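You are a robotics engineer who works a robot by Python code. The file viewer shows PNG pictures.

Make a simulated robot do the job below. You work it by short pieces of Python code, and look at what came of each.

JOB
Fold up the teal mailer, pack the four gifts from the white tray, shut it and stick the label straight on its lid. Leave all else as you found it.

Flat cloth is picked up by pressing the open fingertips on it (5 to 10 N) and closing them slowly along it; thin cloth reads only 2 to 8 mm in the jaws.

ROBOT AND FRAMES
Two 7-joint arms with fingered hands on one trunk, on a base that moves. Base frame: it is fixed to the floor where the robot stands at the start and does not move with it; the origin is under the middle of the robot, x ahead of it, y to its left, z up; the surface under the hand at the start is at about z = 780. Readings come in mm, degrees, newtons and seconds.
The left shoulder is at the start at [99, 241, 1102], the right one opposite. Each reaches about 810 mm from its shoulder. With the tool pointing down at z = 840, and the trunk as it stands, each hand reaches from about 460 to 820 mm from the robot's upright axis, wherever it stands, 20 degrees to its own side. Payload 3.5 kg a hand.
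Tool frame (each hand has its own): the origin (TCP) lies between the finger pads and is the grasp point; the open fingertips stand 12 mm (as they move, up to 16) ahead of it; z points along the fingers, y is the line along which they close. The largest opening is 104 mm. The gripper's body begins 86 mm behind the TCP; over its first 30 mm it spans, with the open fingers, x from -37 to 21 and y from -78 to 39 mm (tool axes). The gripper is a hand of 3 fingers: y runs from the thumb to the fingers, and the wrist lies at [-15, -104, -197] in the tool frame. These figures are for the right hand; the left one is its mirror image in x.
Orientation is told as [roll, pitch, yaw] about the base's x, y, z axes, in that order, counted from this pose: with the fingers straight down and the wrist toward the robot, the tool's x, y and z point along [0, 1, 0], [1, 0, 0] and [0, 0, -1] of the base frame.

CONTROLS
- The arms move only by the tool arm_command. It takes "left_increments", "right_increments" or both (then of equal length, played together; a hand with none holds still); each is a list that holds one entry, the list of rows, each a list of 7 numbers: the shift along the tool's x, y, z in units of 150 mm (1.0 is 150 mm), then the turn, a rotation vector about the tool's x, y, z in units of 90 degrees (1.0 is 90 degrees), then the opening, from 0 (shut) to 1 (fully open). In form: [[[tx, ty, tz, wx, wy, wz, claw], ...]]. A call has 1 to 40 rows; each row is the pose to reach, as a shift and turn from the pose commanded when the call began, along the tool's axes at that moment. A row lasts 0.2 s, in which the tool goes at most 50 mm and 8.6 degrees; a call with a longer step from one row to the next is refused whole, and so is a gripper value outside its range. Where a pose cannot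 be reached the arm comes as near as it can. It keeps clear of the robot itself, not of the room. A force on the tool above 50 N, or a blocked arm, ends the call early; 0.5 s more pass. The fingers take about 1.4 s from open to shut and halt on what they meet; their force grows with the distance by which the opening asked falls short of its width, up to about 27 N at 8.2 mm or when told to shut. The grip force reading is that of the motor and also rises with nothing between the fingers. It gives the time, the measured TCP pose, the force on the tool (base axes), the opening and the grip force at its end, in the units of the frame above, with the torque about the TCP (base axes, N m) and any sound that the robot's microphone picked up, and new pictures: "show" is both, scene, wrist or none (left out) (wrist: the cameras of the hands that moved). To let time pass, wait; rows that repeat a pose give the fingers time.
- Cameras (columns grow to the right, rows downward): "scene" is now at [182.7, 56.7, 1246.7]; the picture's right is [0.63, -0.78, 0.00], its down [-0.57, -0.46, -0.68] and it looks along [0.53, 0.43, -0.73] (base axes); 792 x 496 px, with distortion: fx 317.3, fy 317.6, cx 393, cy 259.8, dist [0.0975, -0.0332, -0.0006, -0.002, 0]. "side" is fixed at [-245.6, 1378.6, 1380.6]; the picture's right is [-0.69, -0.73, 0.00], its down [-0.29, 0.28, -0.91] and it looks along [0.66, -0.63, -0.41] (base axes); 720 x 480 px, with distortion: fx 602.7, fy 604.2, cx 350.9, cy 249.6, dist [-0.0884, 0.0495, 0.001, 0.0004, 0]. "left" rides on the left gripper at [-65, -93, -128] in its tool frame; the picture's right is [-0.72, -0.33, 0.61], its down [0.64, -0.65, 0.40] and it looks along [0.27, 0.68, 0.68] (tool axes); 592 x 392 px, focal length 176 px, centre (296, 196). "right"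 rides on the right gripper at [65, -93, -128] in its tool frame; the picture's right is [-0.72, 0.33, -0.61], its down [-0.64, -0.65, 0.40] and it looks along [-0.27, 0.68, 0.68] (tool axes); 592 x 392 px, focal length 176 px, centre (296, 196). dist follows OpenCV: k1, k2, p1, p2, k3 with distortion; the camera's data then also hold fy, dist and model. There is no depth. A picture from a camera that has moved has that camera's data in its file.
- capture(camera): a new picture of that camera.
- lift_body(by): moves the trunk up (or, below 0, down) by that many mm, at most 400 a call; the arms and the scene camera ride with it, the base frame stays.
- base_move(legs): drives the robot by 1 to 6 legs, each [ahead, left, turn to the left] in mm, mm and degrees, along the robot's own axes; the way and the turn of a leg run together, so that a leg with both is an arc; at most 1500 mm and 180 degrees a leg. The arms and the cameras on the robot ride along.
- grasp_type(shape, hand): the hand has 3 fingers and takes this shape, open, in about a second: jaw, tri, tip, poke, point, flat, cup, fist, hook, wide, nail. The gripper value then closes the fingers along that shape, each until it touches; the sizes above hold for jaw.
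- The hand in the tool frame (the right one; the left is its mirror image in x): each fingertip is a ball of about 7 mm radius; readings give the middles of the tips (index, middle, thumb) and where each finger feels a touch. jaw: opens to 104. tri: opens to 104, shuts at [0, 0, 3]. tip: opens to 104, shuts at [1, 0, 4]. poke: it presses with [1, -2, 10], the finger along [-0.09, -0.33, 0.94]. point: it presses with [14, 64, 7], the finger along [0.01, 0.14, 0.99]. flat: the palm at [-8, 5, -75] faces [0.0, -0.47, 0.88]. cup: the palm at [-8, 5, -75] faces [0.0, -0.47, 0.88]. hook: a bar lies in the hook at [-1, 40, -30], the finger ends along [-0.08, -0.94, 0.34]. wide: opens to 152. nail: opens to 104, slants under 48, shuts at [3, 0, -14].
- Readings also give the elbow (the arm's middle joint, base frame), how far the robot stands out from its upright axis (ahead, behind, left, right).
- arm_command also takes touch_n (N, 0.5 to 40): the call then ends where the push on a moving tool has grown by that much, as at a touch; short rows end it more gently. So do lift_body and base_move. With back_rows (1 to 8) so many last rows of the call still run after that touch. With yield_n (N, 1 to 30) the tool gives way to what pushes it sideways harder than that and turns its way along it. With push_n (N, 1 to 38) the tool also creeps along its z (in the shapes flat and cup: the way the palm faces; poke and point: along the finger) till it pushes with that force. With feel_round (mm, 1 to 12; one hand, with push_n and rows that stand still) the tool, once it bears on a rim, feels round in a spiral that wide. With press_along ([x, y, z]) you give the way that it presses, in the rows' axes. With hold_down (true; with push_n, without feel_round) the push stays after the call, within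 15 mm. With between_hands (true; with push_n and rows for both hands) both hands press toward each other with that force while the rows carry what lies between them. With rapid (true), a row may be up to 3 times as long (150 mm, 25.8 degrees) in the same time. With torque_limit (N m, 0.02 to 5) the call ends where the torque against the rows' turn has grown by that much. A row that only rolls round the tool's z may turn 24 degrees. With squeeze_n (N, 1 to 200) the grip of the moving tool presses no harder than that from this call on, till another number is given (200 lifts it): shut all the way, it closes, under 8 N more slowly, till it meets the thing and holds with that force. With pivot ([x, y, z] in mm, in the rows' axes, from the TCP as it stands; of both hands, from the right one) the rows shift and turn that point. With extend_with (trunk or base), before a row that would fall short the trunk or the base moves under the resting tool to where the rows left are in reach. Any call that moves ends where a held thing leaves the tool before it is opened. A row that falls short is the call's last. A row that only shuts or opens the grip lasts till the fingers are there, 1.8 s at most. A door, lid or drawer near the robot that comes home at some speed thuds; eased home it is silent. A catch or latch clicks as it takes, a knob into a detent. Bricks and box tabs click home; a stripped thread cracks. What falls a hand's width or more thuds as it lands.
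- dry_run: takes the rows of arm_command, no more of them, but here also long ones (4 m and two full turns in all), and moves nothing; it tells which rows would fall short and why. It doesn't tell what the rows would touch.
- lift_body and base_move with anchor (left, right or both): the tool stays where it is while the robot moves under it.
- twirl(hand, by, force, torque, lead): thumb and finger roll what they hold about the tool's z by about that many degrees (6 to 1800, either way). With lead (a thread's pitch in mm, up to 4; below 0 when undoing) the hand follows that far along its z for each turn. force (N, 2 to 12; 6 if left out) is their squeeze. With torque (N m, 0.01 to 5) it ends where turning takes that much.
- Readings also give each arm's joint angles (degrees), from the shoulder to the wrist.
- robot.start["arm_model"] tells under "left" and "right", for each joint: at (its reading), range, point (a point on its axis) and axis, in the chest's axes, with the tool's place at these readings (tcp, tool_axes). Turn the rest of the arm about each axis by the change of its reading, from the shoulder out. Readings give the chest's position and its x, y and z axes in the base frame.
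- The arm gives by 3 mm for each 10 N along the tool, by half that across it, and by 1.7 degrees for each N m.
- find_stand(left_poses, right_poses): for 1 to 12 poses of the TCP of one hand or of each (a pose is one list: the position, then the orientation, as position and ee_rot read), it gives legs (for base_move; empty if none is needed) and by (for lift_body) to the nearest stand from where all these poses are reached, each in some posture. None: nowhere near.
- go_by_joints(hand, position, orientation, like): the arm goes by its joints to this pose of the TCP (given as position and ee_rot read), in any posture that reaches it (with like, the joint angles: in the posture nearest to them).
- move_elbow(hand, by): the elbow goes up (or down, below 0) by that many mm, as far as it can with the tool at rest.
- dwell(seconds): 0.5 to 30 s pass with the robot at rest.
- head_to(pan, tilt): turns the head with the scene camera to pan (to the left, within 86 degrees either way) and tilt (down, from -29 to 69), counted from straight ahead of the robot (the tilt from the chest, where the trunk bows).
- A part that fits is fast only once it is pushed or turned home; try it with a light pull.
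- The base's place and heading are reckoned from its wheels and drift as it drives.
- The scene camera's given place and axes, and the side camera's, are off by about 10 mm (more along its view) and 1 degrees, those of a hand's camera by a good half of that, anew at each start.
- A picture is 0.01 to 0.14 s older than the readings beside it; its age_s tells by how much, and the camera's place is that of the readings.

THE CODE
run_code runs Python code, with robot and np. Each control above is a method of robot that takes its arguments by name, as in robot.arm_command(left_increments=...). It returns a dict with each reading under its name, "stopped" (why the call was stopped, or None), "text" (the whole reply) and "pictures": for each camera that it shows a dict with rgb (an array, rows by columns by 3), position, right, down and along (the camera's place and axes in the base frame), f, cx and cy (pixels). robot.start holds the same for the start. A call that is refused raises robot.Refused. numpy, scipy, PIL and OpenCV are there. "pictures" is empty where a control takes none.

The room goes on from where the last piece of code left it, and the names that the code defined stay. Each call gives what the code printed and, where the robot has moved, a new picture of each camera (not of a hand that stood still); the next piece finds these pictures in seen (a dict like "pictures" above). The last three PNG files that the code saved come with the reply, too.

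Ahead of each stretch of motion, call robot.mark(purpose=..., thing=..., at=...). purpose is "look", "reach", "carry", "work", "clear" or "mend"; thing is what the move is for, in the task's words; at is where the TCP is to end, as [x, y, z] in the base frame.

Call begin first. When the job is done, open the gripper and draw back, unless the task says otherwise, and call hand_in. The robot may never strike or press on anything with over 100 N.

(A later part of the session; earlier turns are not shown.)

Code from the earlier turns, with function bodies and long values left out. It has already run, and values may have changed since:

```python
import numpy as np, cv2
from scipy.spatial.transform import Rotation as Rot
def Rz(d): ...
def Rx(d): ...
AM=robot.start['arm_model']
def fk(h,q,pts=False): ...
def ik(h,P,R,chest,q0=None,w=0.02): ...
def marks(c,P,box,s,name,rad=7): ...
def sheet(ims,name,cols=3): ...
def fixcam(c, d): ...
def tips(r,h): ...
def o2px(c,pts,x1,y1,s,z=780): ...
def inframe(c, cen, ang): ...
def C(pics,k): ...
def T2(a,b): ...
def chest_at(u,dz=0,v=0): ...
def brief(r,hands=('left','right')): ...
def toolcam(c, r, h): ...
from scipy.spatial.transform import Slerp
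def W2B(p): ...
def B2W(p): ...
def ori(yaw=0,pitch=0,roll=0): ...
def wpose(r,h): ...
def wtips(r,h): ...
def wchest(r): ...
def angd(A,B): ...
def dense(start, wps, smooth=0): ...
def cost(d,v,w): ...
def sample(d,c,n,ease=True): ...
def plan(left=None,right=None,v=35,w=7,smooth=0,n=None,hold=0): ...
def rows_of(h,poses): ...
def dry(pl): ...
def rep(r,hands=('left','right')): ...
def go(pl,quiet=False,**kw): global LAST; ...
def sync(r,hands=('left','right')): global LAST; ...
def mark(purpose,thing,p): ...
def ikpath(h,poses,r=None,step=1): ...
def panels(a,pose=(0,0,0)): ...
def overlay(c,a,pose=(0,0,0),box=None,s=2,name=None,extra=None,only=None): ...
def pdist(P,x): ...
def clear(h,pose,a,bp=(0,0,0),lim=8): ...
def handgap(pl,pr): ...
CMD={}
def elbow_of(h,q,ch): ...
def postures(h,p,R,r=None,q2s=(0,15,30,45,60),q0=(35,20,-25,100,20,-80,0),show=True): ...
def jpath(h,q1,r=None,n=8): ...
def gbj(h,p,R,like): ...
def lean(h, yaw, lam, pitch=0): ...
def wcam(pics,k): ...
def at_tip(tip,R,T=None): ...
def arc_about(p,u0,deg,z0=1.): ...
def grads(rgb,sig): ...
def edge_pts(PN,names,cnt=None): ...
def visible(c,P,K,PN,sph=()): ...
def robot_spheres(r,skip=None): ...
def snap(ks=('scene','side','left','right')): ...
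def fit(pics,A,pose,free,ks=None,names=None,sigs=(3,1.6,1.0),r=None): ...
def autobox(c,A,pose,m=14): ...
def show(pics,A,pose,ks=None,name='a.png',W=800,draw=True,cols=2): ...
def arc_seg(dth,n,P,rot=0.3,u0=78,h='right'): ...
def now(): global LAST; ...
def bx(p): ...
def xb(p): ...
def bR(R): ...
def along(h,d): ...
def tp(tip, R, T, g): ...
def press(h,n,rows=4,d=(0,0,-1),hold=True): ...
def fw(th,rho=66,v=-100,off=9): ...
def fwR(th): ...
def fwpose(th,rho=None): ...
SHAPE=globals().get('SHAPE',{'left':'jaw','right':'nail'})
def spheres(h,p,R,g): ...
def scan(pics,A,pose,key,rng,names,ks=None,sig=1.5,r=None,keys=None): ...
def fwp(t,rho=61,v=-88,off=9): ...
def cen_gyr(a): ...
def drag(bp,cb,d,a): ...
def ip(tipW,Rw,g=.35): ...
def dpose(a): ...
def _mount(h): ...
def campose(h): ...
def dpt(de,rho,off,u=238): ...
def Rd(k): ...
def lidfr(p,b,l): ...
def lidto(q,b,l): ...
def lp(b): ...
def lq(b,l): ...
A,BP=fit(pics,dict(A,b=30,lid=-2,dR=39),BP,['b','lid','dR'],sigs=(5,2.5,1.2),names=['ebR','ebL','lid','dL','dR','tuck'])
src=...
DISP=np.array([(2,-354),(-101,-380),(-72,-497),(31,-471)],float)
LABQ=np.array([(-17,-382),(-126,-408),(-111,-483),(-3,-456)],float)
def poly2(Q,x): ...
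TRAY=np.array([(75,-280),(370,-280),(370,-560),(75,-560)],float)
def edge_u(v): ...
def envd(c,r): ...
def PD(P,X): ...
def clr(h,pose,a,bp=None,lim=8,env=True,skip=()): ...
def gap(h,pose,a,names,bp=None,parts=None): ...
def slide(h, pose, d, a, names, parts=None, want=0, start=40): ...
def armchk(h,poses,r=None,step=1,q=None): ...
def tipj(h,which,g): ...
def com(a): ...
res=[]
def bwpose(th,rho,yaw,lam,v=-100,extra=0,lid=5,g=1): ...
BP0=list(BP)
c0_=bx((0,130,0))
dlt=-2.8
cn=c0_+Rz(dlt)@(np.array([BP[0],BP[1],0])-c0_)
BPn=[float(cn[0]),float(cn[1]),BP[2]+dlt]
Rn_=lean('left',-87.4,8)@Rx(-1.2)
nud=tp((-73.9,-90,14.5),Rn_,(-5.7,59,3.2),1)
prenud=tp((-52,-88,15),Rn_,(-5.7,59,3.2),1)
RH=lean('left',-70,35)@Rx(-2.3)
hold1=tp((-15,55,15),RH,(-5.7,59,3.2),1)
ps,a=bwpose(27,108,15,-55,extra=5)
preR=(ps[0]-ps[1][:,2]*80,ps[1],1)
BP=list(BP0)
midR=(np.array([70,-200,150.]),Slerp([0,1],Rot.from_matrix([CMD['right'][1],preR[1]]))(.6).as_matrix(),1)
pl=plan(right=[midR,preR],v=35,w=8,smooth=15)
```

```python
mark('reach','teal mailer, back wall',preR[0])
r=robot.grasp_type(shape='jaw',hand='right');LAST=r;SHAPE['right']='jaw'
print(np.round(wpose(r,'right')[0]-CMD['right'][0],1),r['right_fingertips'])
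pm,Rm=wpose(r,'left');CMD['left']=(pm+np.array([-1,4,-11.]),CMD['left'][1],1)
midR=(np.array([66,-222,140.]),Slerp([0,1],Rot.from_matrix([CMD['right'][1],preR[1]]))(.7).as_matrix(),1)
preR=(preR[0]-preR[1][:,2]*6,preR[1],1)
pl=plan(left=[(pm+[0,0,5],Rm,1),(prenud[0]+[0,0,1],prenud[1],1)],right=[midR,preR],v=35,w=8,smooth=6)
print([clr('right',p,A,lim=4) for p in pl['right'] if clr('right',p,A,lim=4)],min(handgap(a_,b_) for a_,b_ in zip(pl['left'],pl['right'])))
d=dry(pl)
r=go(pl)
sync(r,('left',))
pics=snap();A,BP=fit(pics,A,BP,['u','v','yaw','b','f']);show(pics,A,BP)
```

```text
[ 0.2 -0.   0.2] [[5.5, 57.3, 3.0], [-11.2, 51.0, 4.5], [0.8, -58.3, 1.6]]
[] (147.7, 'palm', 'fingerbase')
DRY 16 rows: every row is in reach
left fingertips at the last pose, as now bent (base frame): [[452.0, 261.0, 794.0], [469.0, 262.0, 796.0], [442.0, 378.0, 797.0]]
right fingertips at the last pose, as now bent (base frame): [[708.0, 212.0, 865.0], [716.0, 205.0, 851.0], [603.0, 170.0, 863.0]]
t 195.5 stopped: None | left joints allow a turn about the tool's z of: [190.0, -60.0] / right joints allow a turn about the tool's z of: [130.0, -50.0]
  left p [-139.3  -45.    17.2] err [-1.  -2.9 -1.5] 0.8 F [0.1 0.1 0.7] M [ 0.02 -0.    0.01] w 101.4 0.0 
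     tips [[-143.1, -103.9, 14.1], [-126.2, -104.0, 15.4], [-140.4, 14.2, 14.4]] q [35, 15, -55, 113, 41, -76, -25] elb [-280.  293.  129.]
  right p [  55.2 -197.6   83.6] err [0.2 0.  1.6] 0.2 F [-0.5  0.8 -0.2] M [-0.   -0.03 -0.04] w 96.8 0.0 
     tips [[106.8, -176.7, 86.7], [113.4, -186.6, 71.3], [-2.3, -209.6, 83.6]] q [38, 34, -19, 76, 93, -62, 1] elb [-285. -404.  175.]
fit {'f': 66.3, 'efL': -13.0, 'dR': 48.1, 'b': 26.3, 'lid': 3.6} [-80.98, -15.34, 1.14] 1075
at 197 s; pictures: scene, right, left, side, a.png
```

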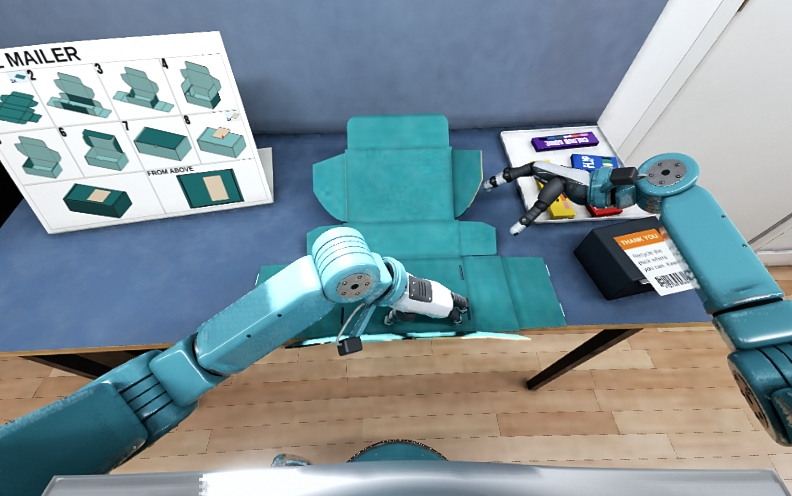

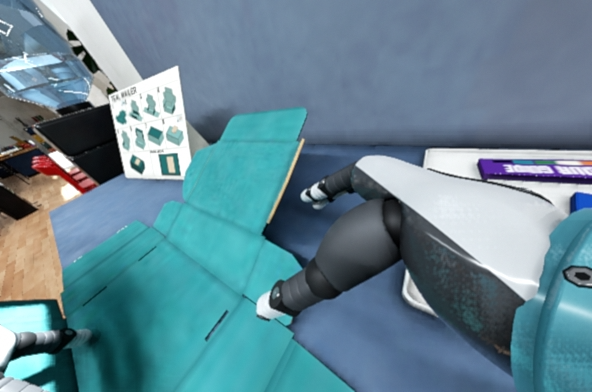

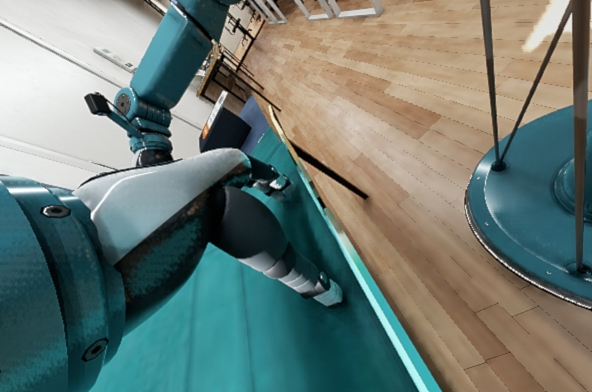

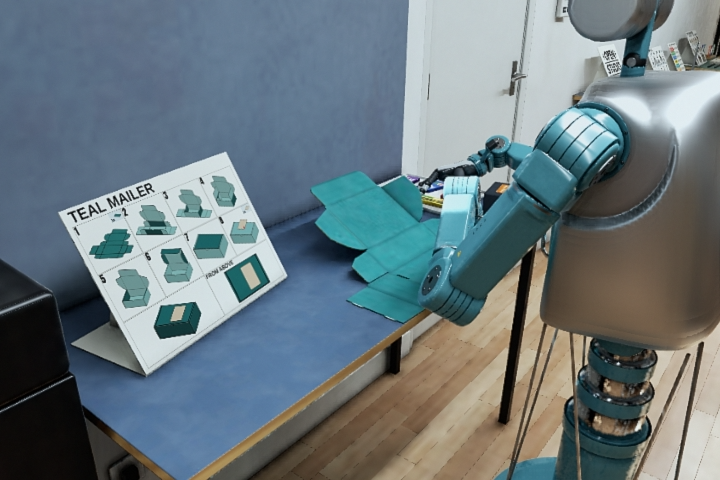

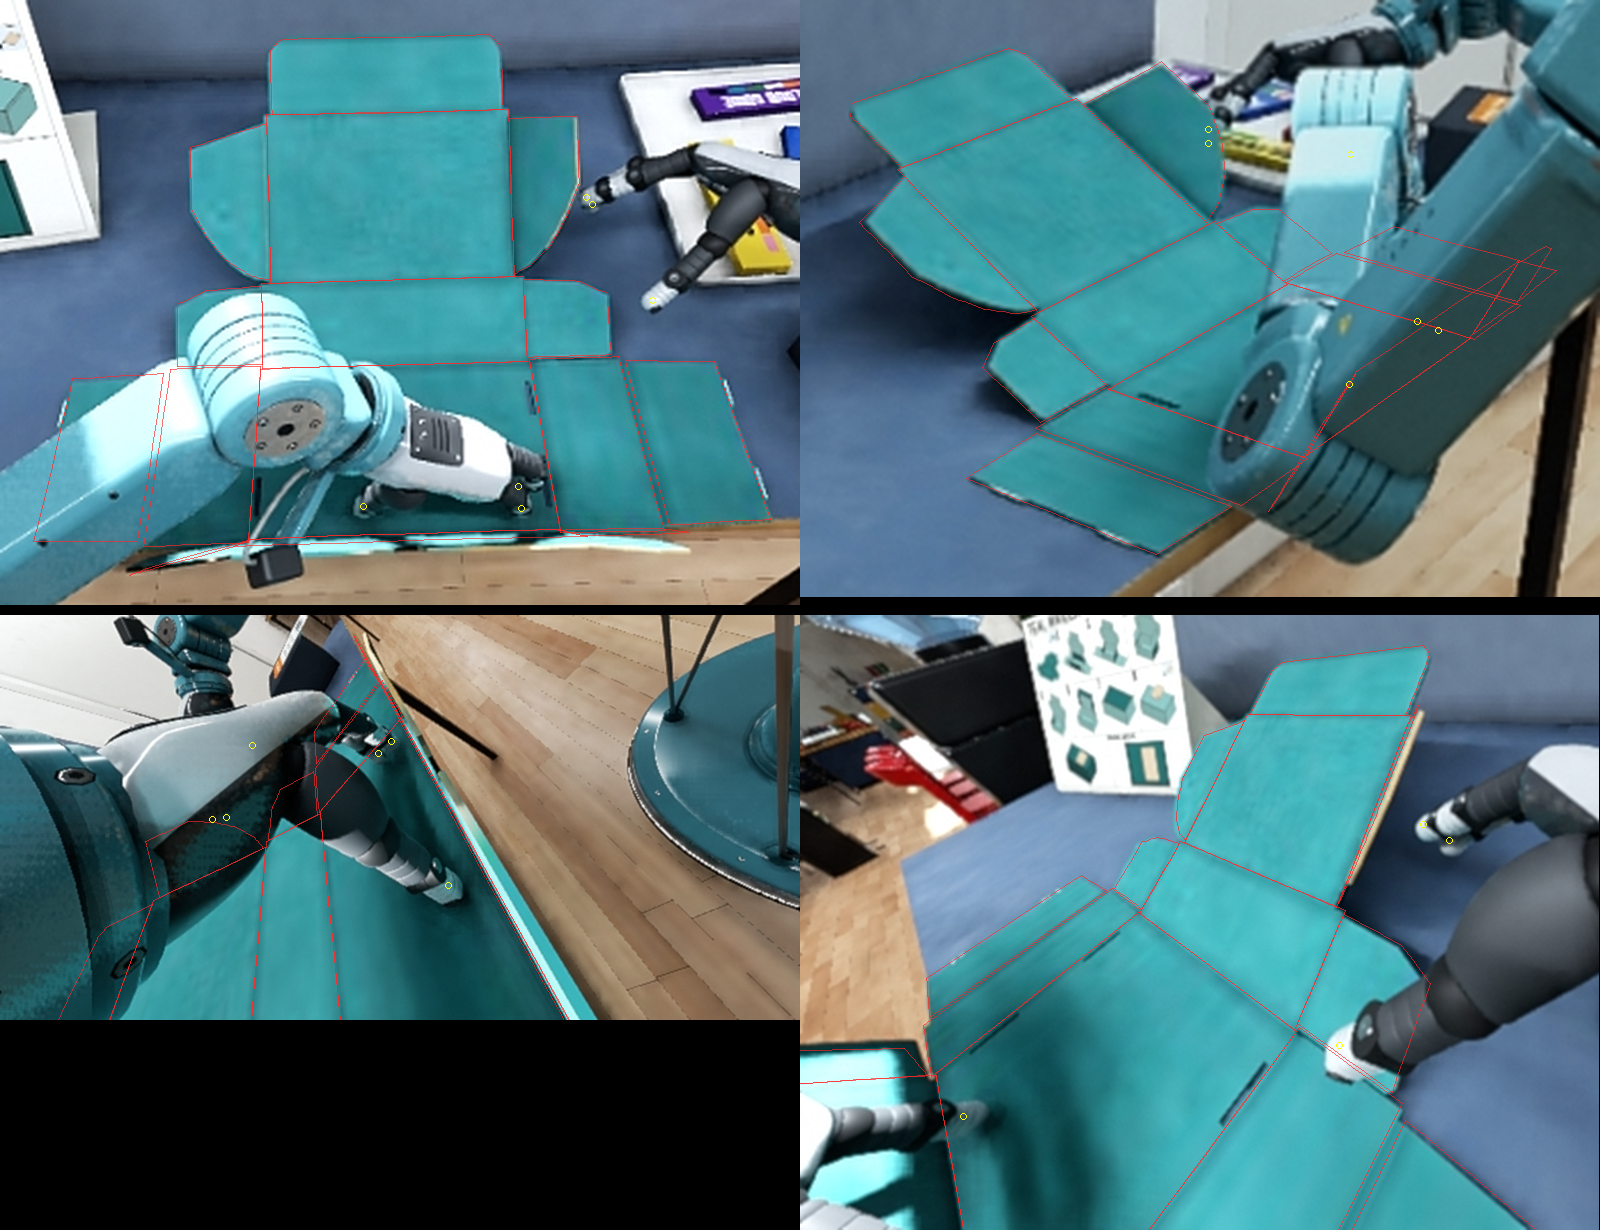

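```python
mark('work','teal mailer, slide its right end over the table edge and hold the base',hold1[0])
mid=(0.5*(nud[0]+hold1[0])+np.array([14,0,3]),Slerp([0,1],Rot.from_matrix([nud[1],hold1[1]]))(.35).as_matrix(),1)
p1=plan(left=[nud],v=6,w=3)
c_=CMD['left'];CMD['left']=nud
p2=plan(left=[(nud[0]+[14,6,1],nud[1],1),mid,hold1],v=35,w=7,smooth=8);CMD['left']=c_
pl={'left':p1['left']+[nud]+p2['left']}
print([clr('left',p,A,BPn,lim=2) for p in pl['left']])
r=go(pl)
pics=snap();A,BP=fit(pics,A,BPn,['u','v','yaw','b','f']);show(pics,A,BP)
for v in (-235,-185,0,165): print(v,round(edge_u(bx((-73,v,0))[1])-bx((-73,v,0))[0],1))
```

```text
[{}, {}, {}, {'thumb/front': -0.0, 'finger/front': 0.0}, {'thumb/front': -1.4, 'finger/front': -1.3}, {'thumb/front': -1.4, 'finger/front': -1.3}, {}, {}, {}, {}, {}, {}, {}]
t 201.0 stopped: None | left joints allow a turn about the tool's z of: [240.0, -60.0]
  left p [-115.1   99.9   18.2] err [ 2.4  1.7 -0.7] 0.6 F [ 0.2  0.5 -1.4] M [-0.02 -0.01 -0.02] w 101.4 0.1 
     tips [[-100.6, 42.8, 14.7], [-86.7, 46.8, 23.6], [-131.3, 156.9, 14.2]] q [14, 39, -48, 134, 7, -58, -19] elb [-388.  410.  142.]
fit {'f': 68.0, 'efL': -13.0, 'dR': 48.1, 'b': 25.9, 'lid': 3.6} [-88.08, -15.65, -0.23] 1209
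-235 14.5
-185 12.8
0 6.5
165 1.0
at 202 s; pictures: scene, left, side, a.png
```

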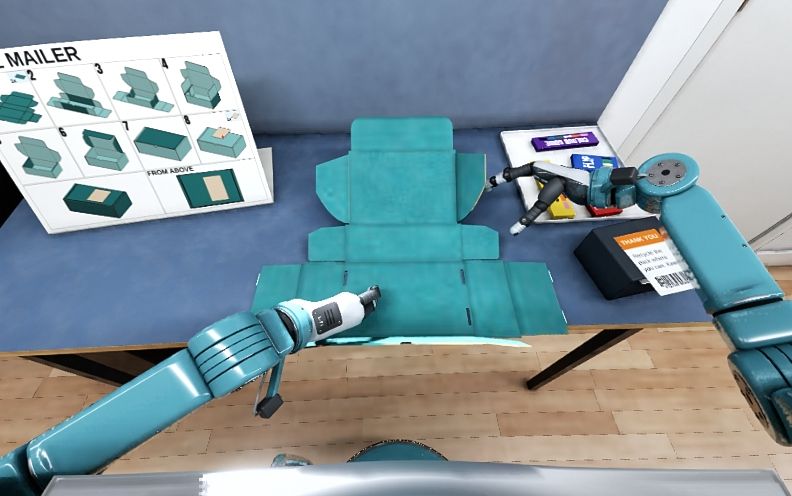

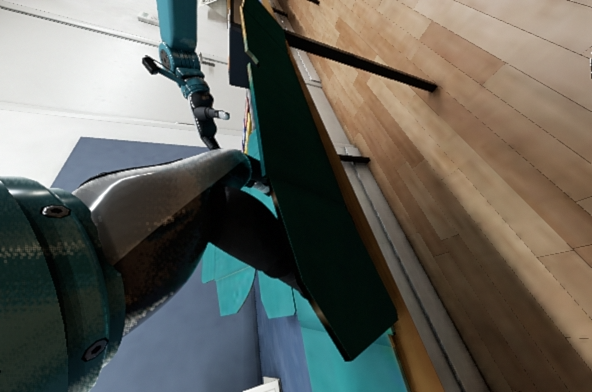

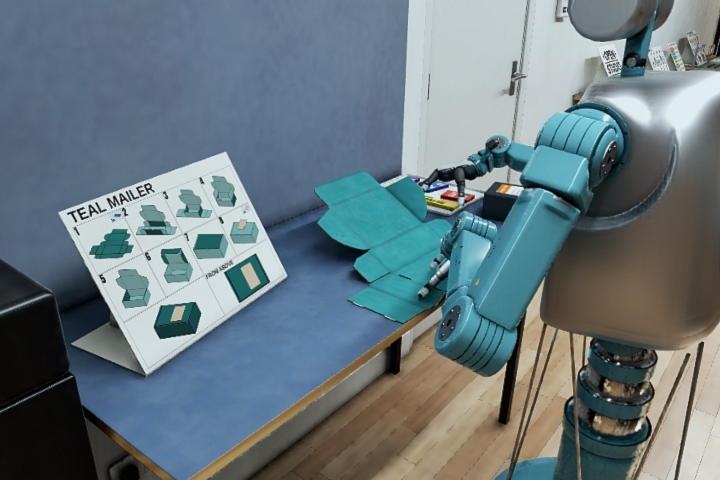

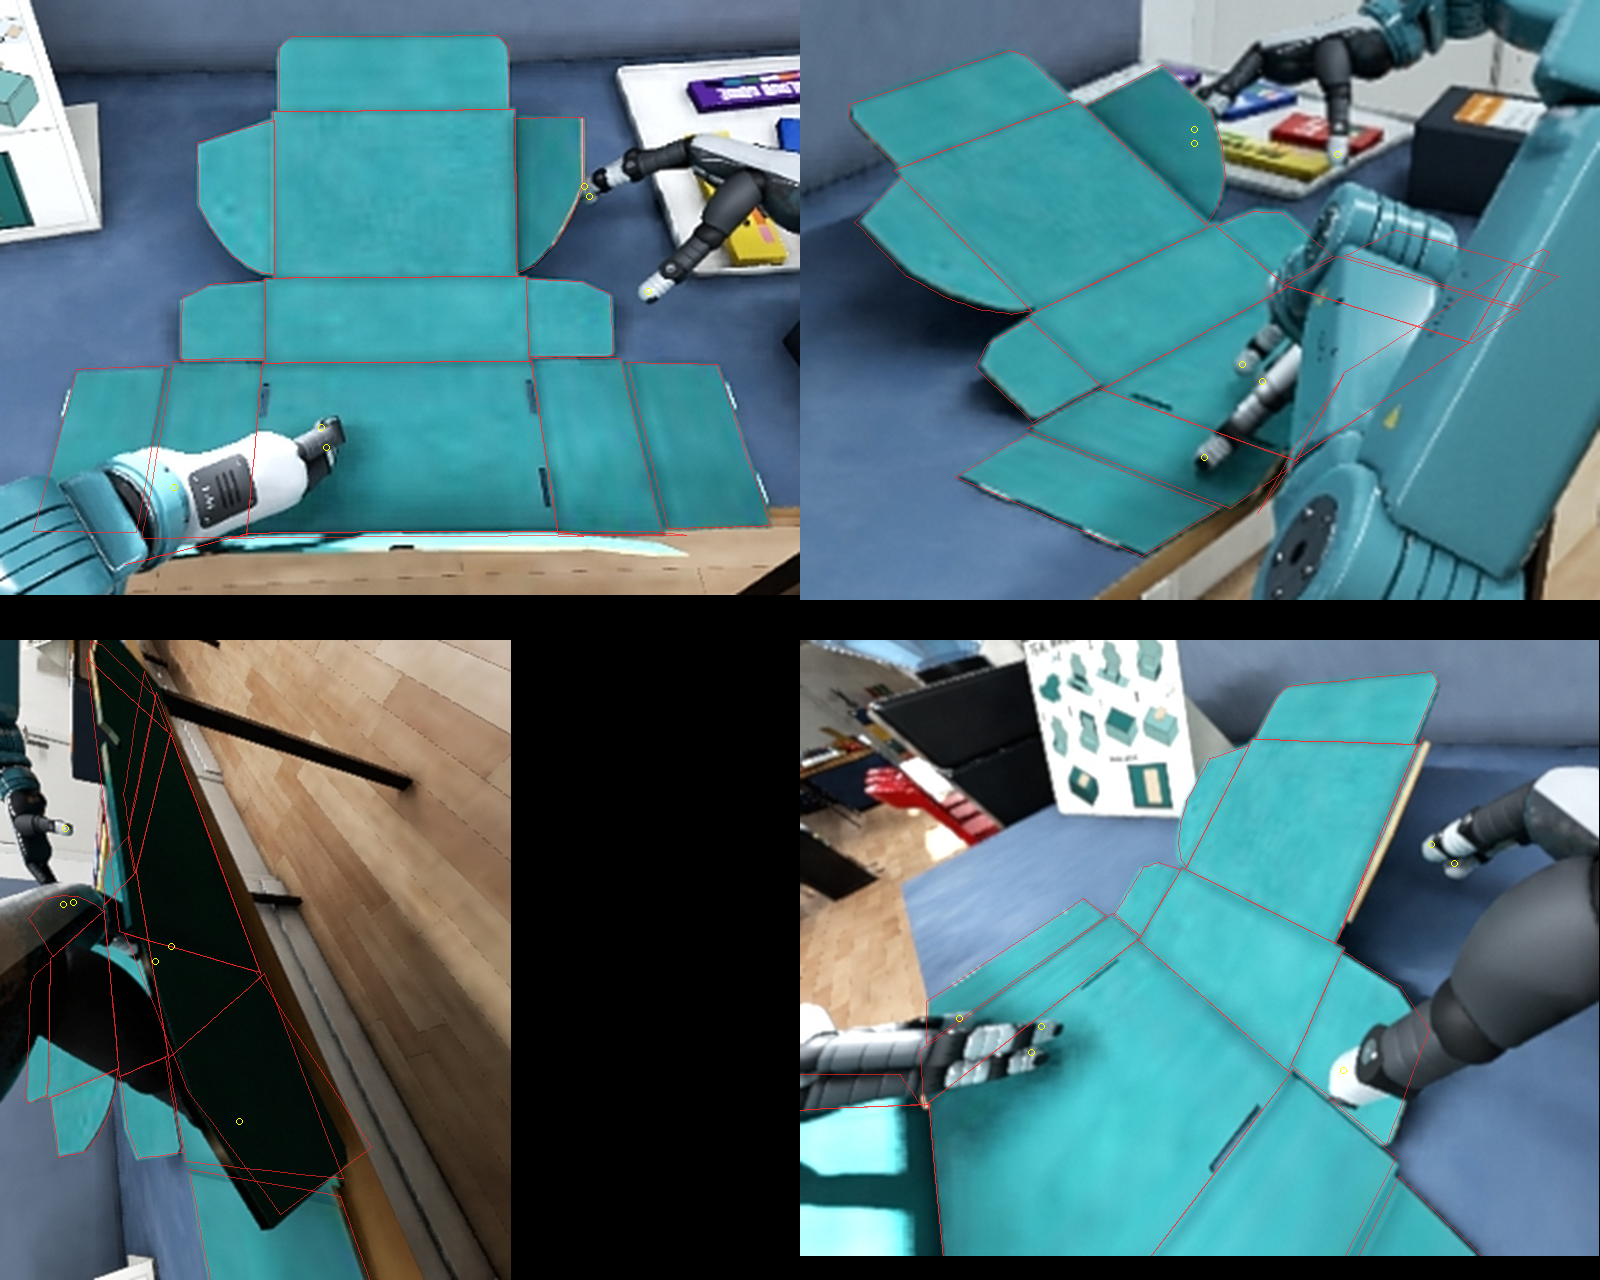

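```python
A['f']=63.
mark('work','teal mailer, hold the base down',CMD['left'][0]-[0,0,5])
r=press('left',22,rows=6)
print(r['left_fingertips'])
```

```text
t 204.7 stopped: None | left joints allow a turn about the tool's z of: [240.0, -60.0]
  left p [-116.2   96.7   10.8] err [0. 0. 0.] 0.0 F [-2.5  1.3 22.3] M [ 0.01 -0.03  0.01] w 101.0 0.1 {'left_mean force': [-2.88, 0.24, 14.99], 'left_still pressing with': 22, 'left_touch': [[-7.1, 64.6, 6.7], None, [0.5, -66.9, 4.8]]}
     tips [[-100.3, 41.2, 10.5], [-87.8, 43.7, 16.9], [-131.1, 156.3, 9.3]] q [12, 38, -48, 132, 4, -56, -19] elb [-392.  409.  138.]
[[-2.7, 57.7, 1.5], [11.2, 59.3, 3.8], [3.5, -61.3, 1.1]]
at 205 s; pictures: scene, left, side
```

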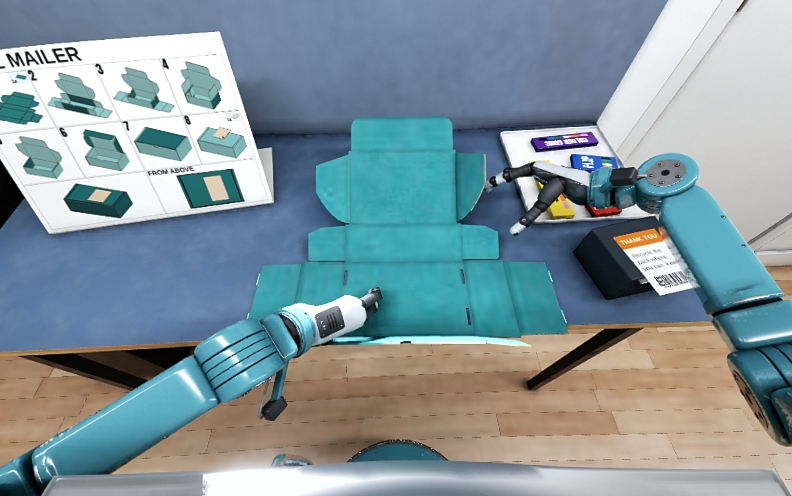

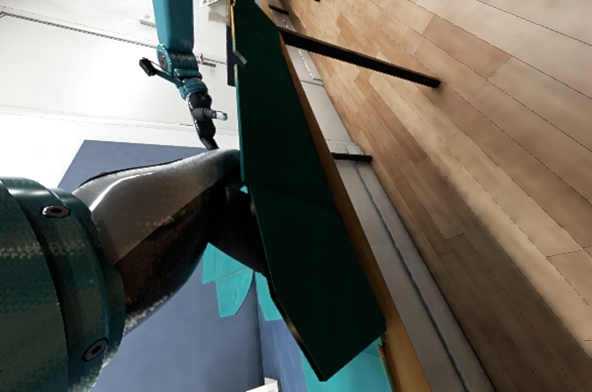

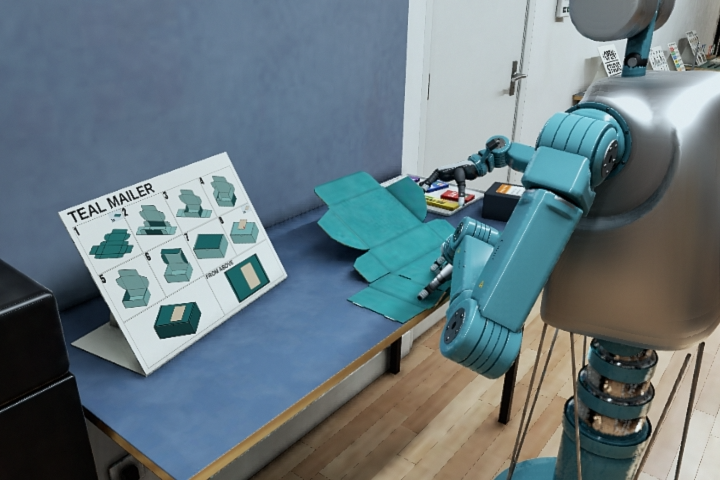

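```python
KEY=[(26,108,15,-55,4),(32,108,15,-55,0),(42,106,15,-55,0),(55,102,15,-55,0),(70,96,15,-55,0),(85,84,17,-54,0),(100,68,22,-52,0),(114,61,31,-48,0)]
W_=[bwpose(th,rho,y,l,extra=e) for th,rho,y,l,e in KEY]
wp=[w[0] for w in W_]
p1=plan(right=[wp[0]],v=25,w=6);c_=CMD['right'];CMD['right']=wp[0]
p2=plan(right=wp[1:],v=14,w=5,smooth=3);CMD['right']=c_
pl={'right':p1['right']+p2['right']}
print([clr('right',p,A,lim=2) for p in p1['right']])
armchk('right',pl['right'],step=4);dry(pl)
mark('work','teal mailer, fold the back wall up',wp[-1][0])
r=go(pl);rep(r,('left',))
A['b']=114;A['lid']=3
pics=snap();A,BP=fit(pics,A,BP,['u','v','yaw','b','lid']);show(pics,A,BP)
```

```text
[{}, {}, {}, {'wrist/disp': 18.9}, {'wrist/disp': 17.8}]
0 [  53. -188.   75.] [ 37  33 -20  75  92 -61   1] 0.0 elb [-286. -397.  173.] wr [  -7. -378.  176.] env 51 disp
4 [  40. -129.   31.] [ 34  27 -23  76  88 -55   0] 0.0 elb [-293. -367.  151.] wr [ -17. -320.  132.] env 20 disp
8 [  17. -128.   72.] [ 31  32 -23  89  85 -55  11] 0.0 elb [-311. -391.  155.] wr [ -41. -320.  173.] env 54 disp
12 [ -31. -129.   98.] [ 23  38 -20 104  83 -54  20] 0.0 elb [-346. -418.  158.] wr [ -87. -320.  199.] env 80 disp
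16 [ -75. -137.   78.] [ 20  41 -20 107  88 -58  10] 0.0 elb [-362. -432.  164.] wr [-103. -328.  191.] env 76 disp
18 [ -83. -142.   71.] [ 23  41 -22 104  90 -63   4] 0.0 elb [-352. -433.  168.] wr [ -93. -330.  192.] env 73 disp
DRY 19 rows: every row is in reach
right fingertips at the last pose, as now bent (base frame): [[558.0, 267.0, 854.0], [566.0, 260.0, 841.0], [468.0, 194.0, 851.0]]
t 211.4 stopped: None | right joints allow a turn about the tool's z of: [200.0, -150.0]
  right p [ -83.5 -143.1   72.9] err [-0.6 -0.6  2. ] 0.3 F [1.2 0.3 1.5] M [ 0.06 -0.11 -0.09] w 95.4 0.0 {'right_touch': [[6.4, 54.4, 5.7], [-11.9, 54.0, 7.8], None]}
     tips [[-37.5, -108.4, 75.7], [-30.2, -116.8, 61.4], [-134.3, -172.0, 71.6]] q [22, 41, -22, 105, 90, -63, 4] elb [-353. -434.  167.]
t 211.4 stopped: None | right joints allow a turn about the tool's z of: [200.0, -150.0]
  left p [-113.8   96.2   14.1] err [ 2.5 -0.6  3.3] 0.3 F [ 0.5 -1.2 20.8] M [ 0.11  0.1  -0.03] w 95.9 0.0 {'left_still pressing with': 22, 'left_touch': [[-9.8, 59.4, 9.2], None, [-3.6, -65.8, 6.7]]}
     tips [[-100.4, 43.4, 9.9], [-85.6, 43.0, 20.0], [-130.3, 152.5, 10.9]] q [13, 38, -48, 133, 5, -57, -19] elb [-387.  408.  139.]
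fit {'f': 63.0, 'efL': -13.0, 'dR': 48.1, 'b': 116.9, 'lid': 4.7} [-89.23, -15.84, 0.19] 1149
at 213 s; pictures: scene, right, left, side, a.png
```

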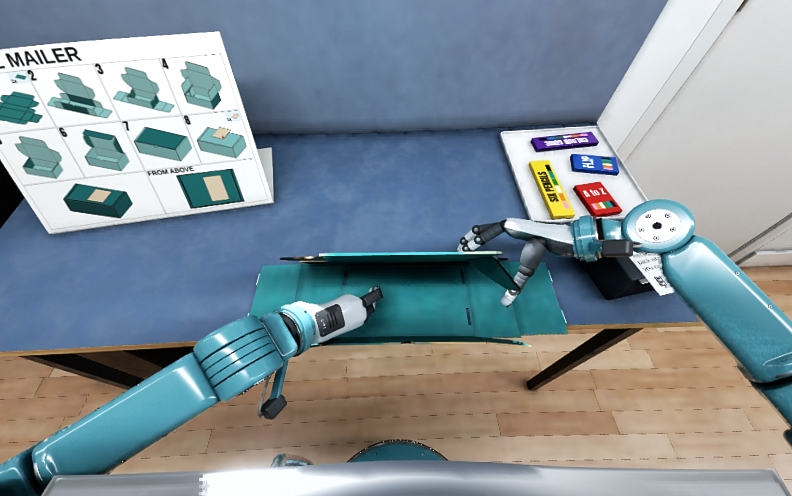

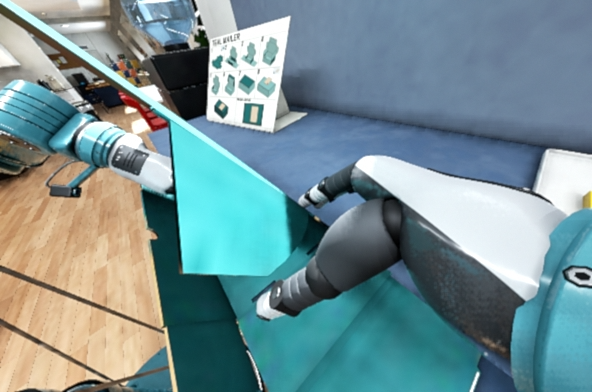

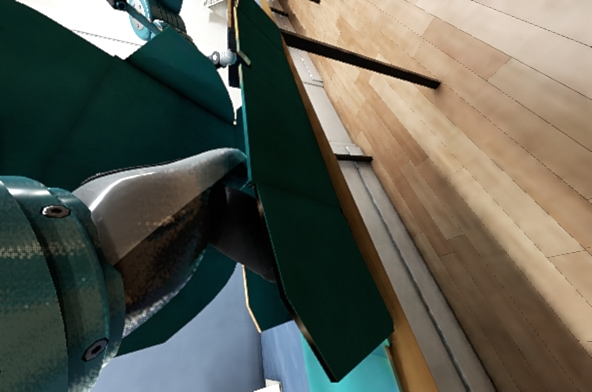

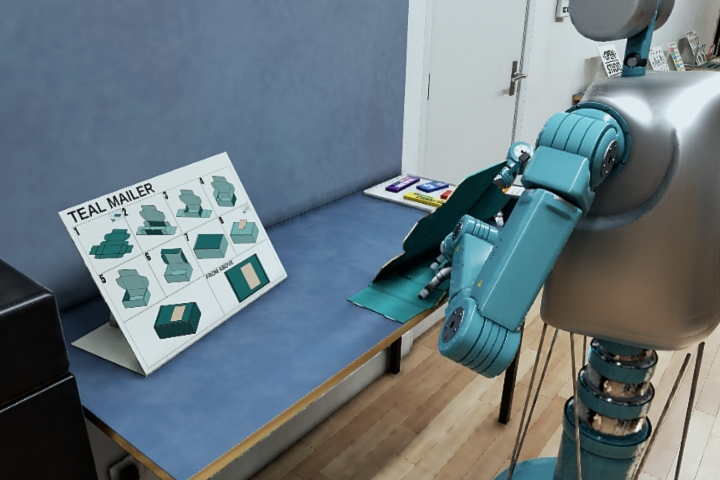

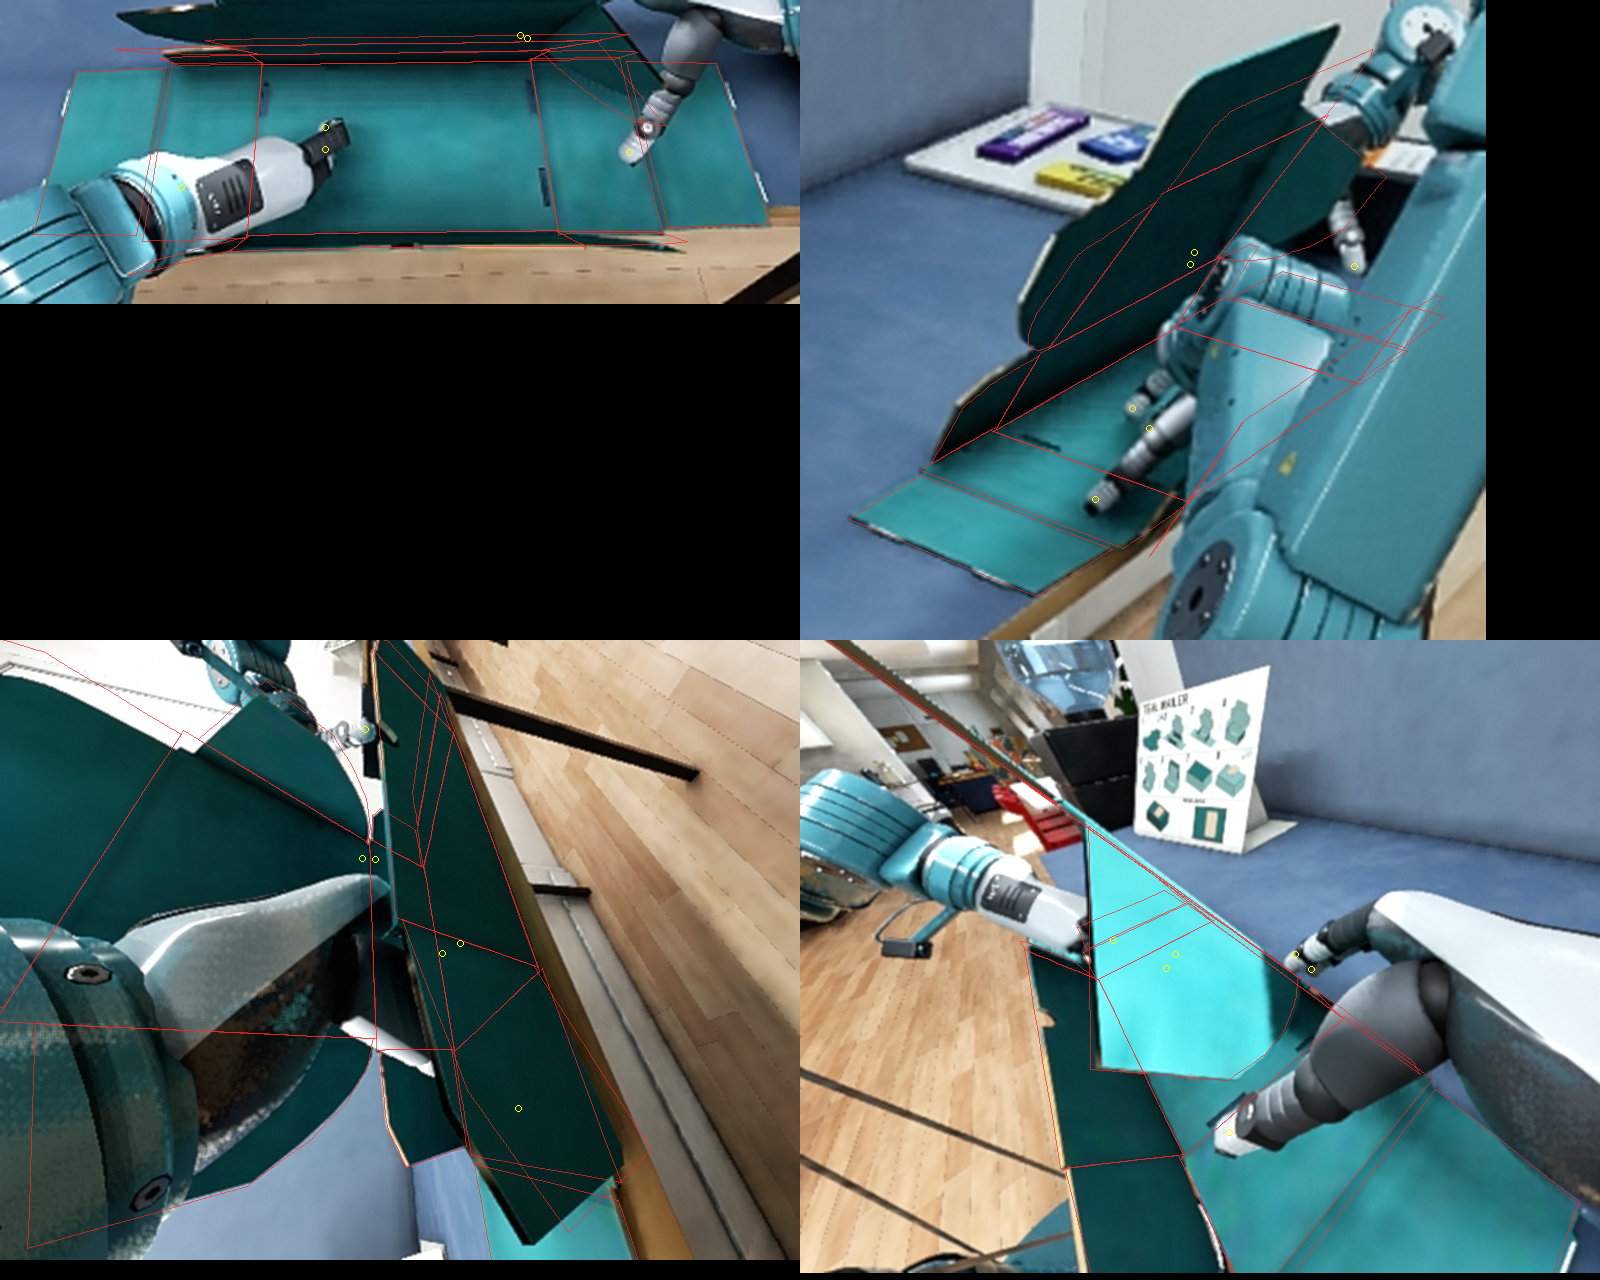

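```python
BP=[-88.6,-15.7,0.0]
W_=[bwpose(th,rho,y,l,extra=e,v=v_) for th,rho,y,l,e,v_ in [(123,60,37,-46,0,-100),(132,60,42,-44,0,-100),(120,58,42,-44,0,-101),(100,55,43,-44,0,-103),(80,50,44,-44,0,-105)]]
wp=[w[0] for w in W_]
def earpt(which,wall,rho,l,e):
    s=1 if which[2]=='L' else -1;k=1 if which[1]=='b' else -1;b=np.radians(wall);e=np.radians(e)
    d=np.array([k*np.cos(b),0,np.sin(b)]);n=np.array([-k*np.sin(b),0,np.cos(b)]);o=np.array([0,s,0.])
    return np.array([76*k,115*s,1])+rho*d+l*(np.cos(e)*o+np.sin(e)*n), np.sin(e)*o-np.cos(e)*n
def earpose(h,which,a,rho,l,e,Rb,g=1,extra=0,tip='f'):
    a=dict(a);a[which]=e;p,m=earpt(which,a[which[1]],rho,l,e)
    ps=tp(p+m*8,Rb,tipj(h,tip,g),g);ps,s=slide(h,ps,m,a,[which],parts=('finger','fingerbase') if tip!='t' else ('thumb','thumbbase'),start=25)
    return (ps[0]+Rz(BP[2])@m*extra,ps[1],g),a,s
a=dict(A);a['b']=62;a['lid']=4
end,_,_=earpose('right','ebR',a,38,50,0,lean('right',45,-42),extra=8)
print(np.round(end[0]),clr('right',end,a))
p1=plan(right=wp[:2],v=6,w=3);c_=CMD['right'];CMD['right']=wp[1]
p2=plan(right=wp[2:]+[bwpose(62,46,45,-43,v=-118,extra=3)[0],end],v=14,w=5,smooth=4);CMD['right']=c_
mark('work','teal mailer, overfold the back wall and let it back',end[0])
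r=go({'right':p1['right']+[wp[1]]+p2['right']});rep(r,('left',))
pics=snap();A['lid']=4;A['b']=scan(pics,A,BP,'b',np.arange(50,85,1.),['lid','tuck','back','ebL','dL'])
A,BP=fit(pics,A,BP,['u','v','yaw','b','lid','f']);show(pics,A,BP)
```

```text
[ -16. -223.   28.] {'finger/ebR': 8.0, 'collar/disp': 21.9}
t 218.5 stopped: None | right joints allow a turn about the tool's z of: [160.0, -30.0]
  right p [ -16.4 -223.4   30.4] err [-0.2 -0.3  2. ] 0.4 F [ 0.8 -0.4  0.6] M [0.   0.   0.02] w 96.9 0.0 
     tips [[17.1, -179.5, 31.0], [29.6, -185.7, 19.0], [-60.2, -263.4, 30.5]] q [44, 35, -27, 65, 96, -83, -30] elb [-265. -404.  191.]
t 218.5 stopped: None | right joints allow a turn about the tool's z of: [160.0, -30.0]
  left p [-114.9   95.    12.5] err [ 1.3 -1.7  1.7] 1.3 F [ 0.7 -1.1 22.2] M [-0.55 -0.12 -0.09] w 96.4 0.1 {'left_still pressing with': 22, 'left_touch': [[-9.8, 59.0, 9.4], None, [-1.4, -64.0, 4.8]]}
     tips [[-102.0, 43.4, 9.5], [-87.0, 41.8, 19.8], [-129.8, 150.6, 10.2]] q [12, 39, -48, 132, 5, -54, -18] elb [-390.  412.  137.]
scan b [(58.0, 204), (82.0, 1)]
fit {'f': 69.1, 'efL': -13.0, 'dR': 48.1, 'b': 57.6, 'lid': 3.4} [-89.5, -15.42, -0.12] 1270
at 220 s; pictures: scene, right, side, a.png
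```

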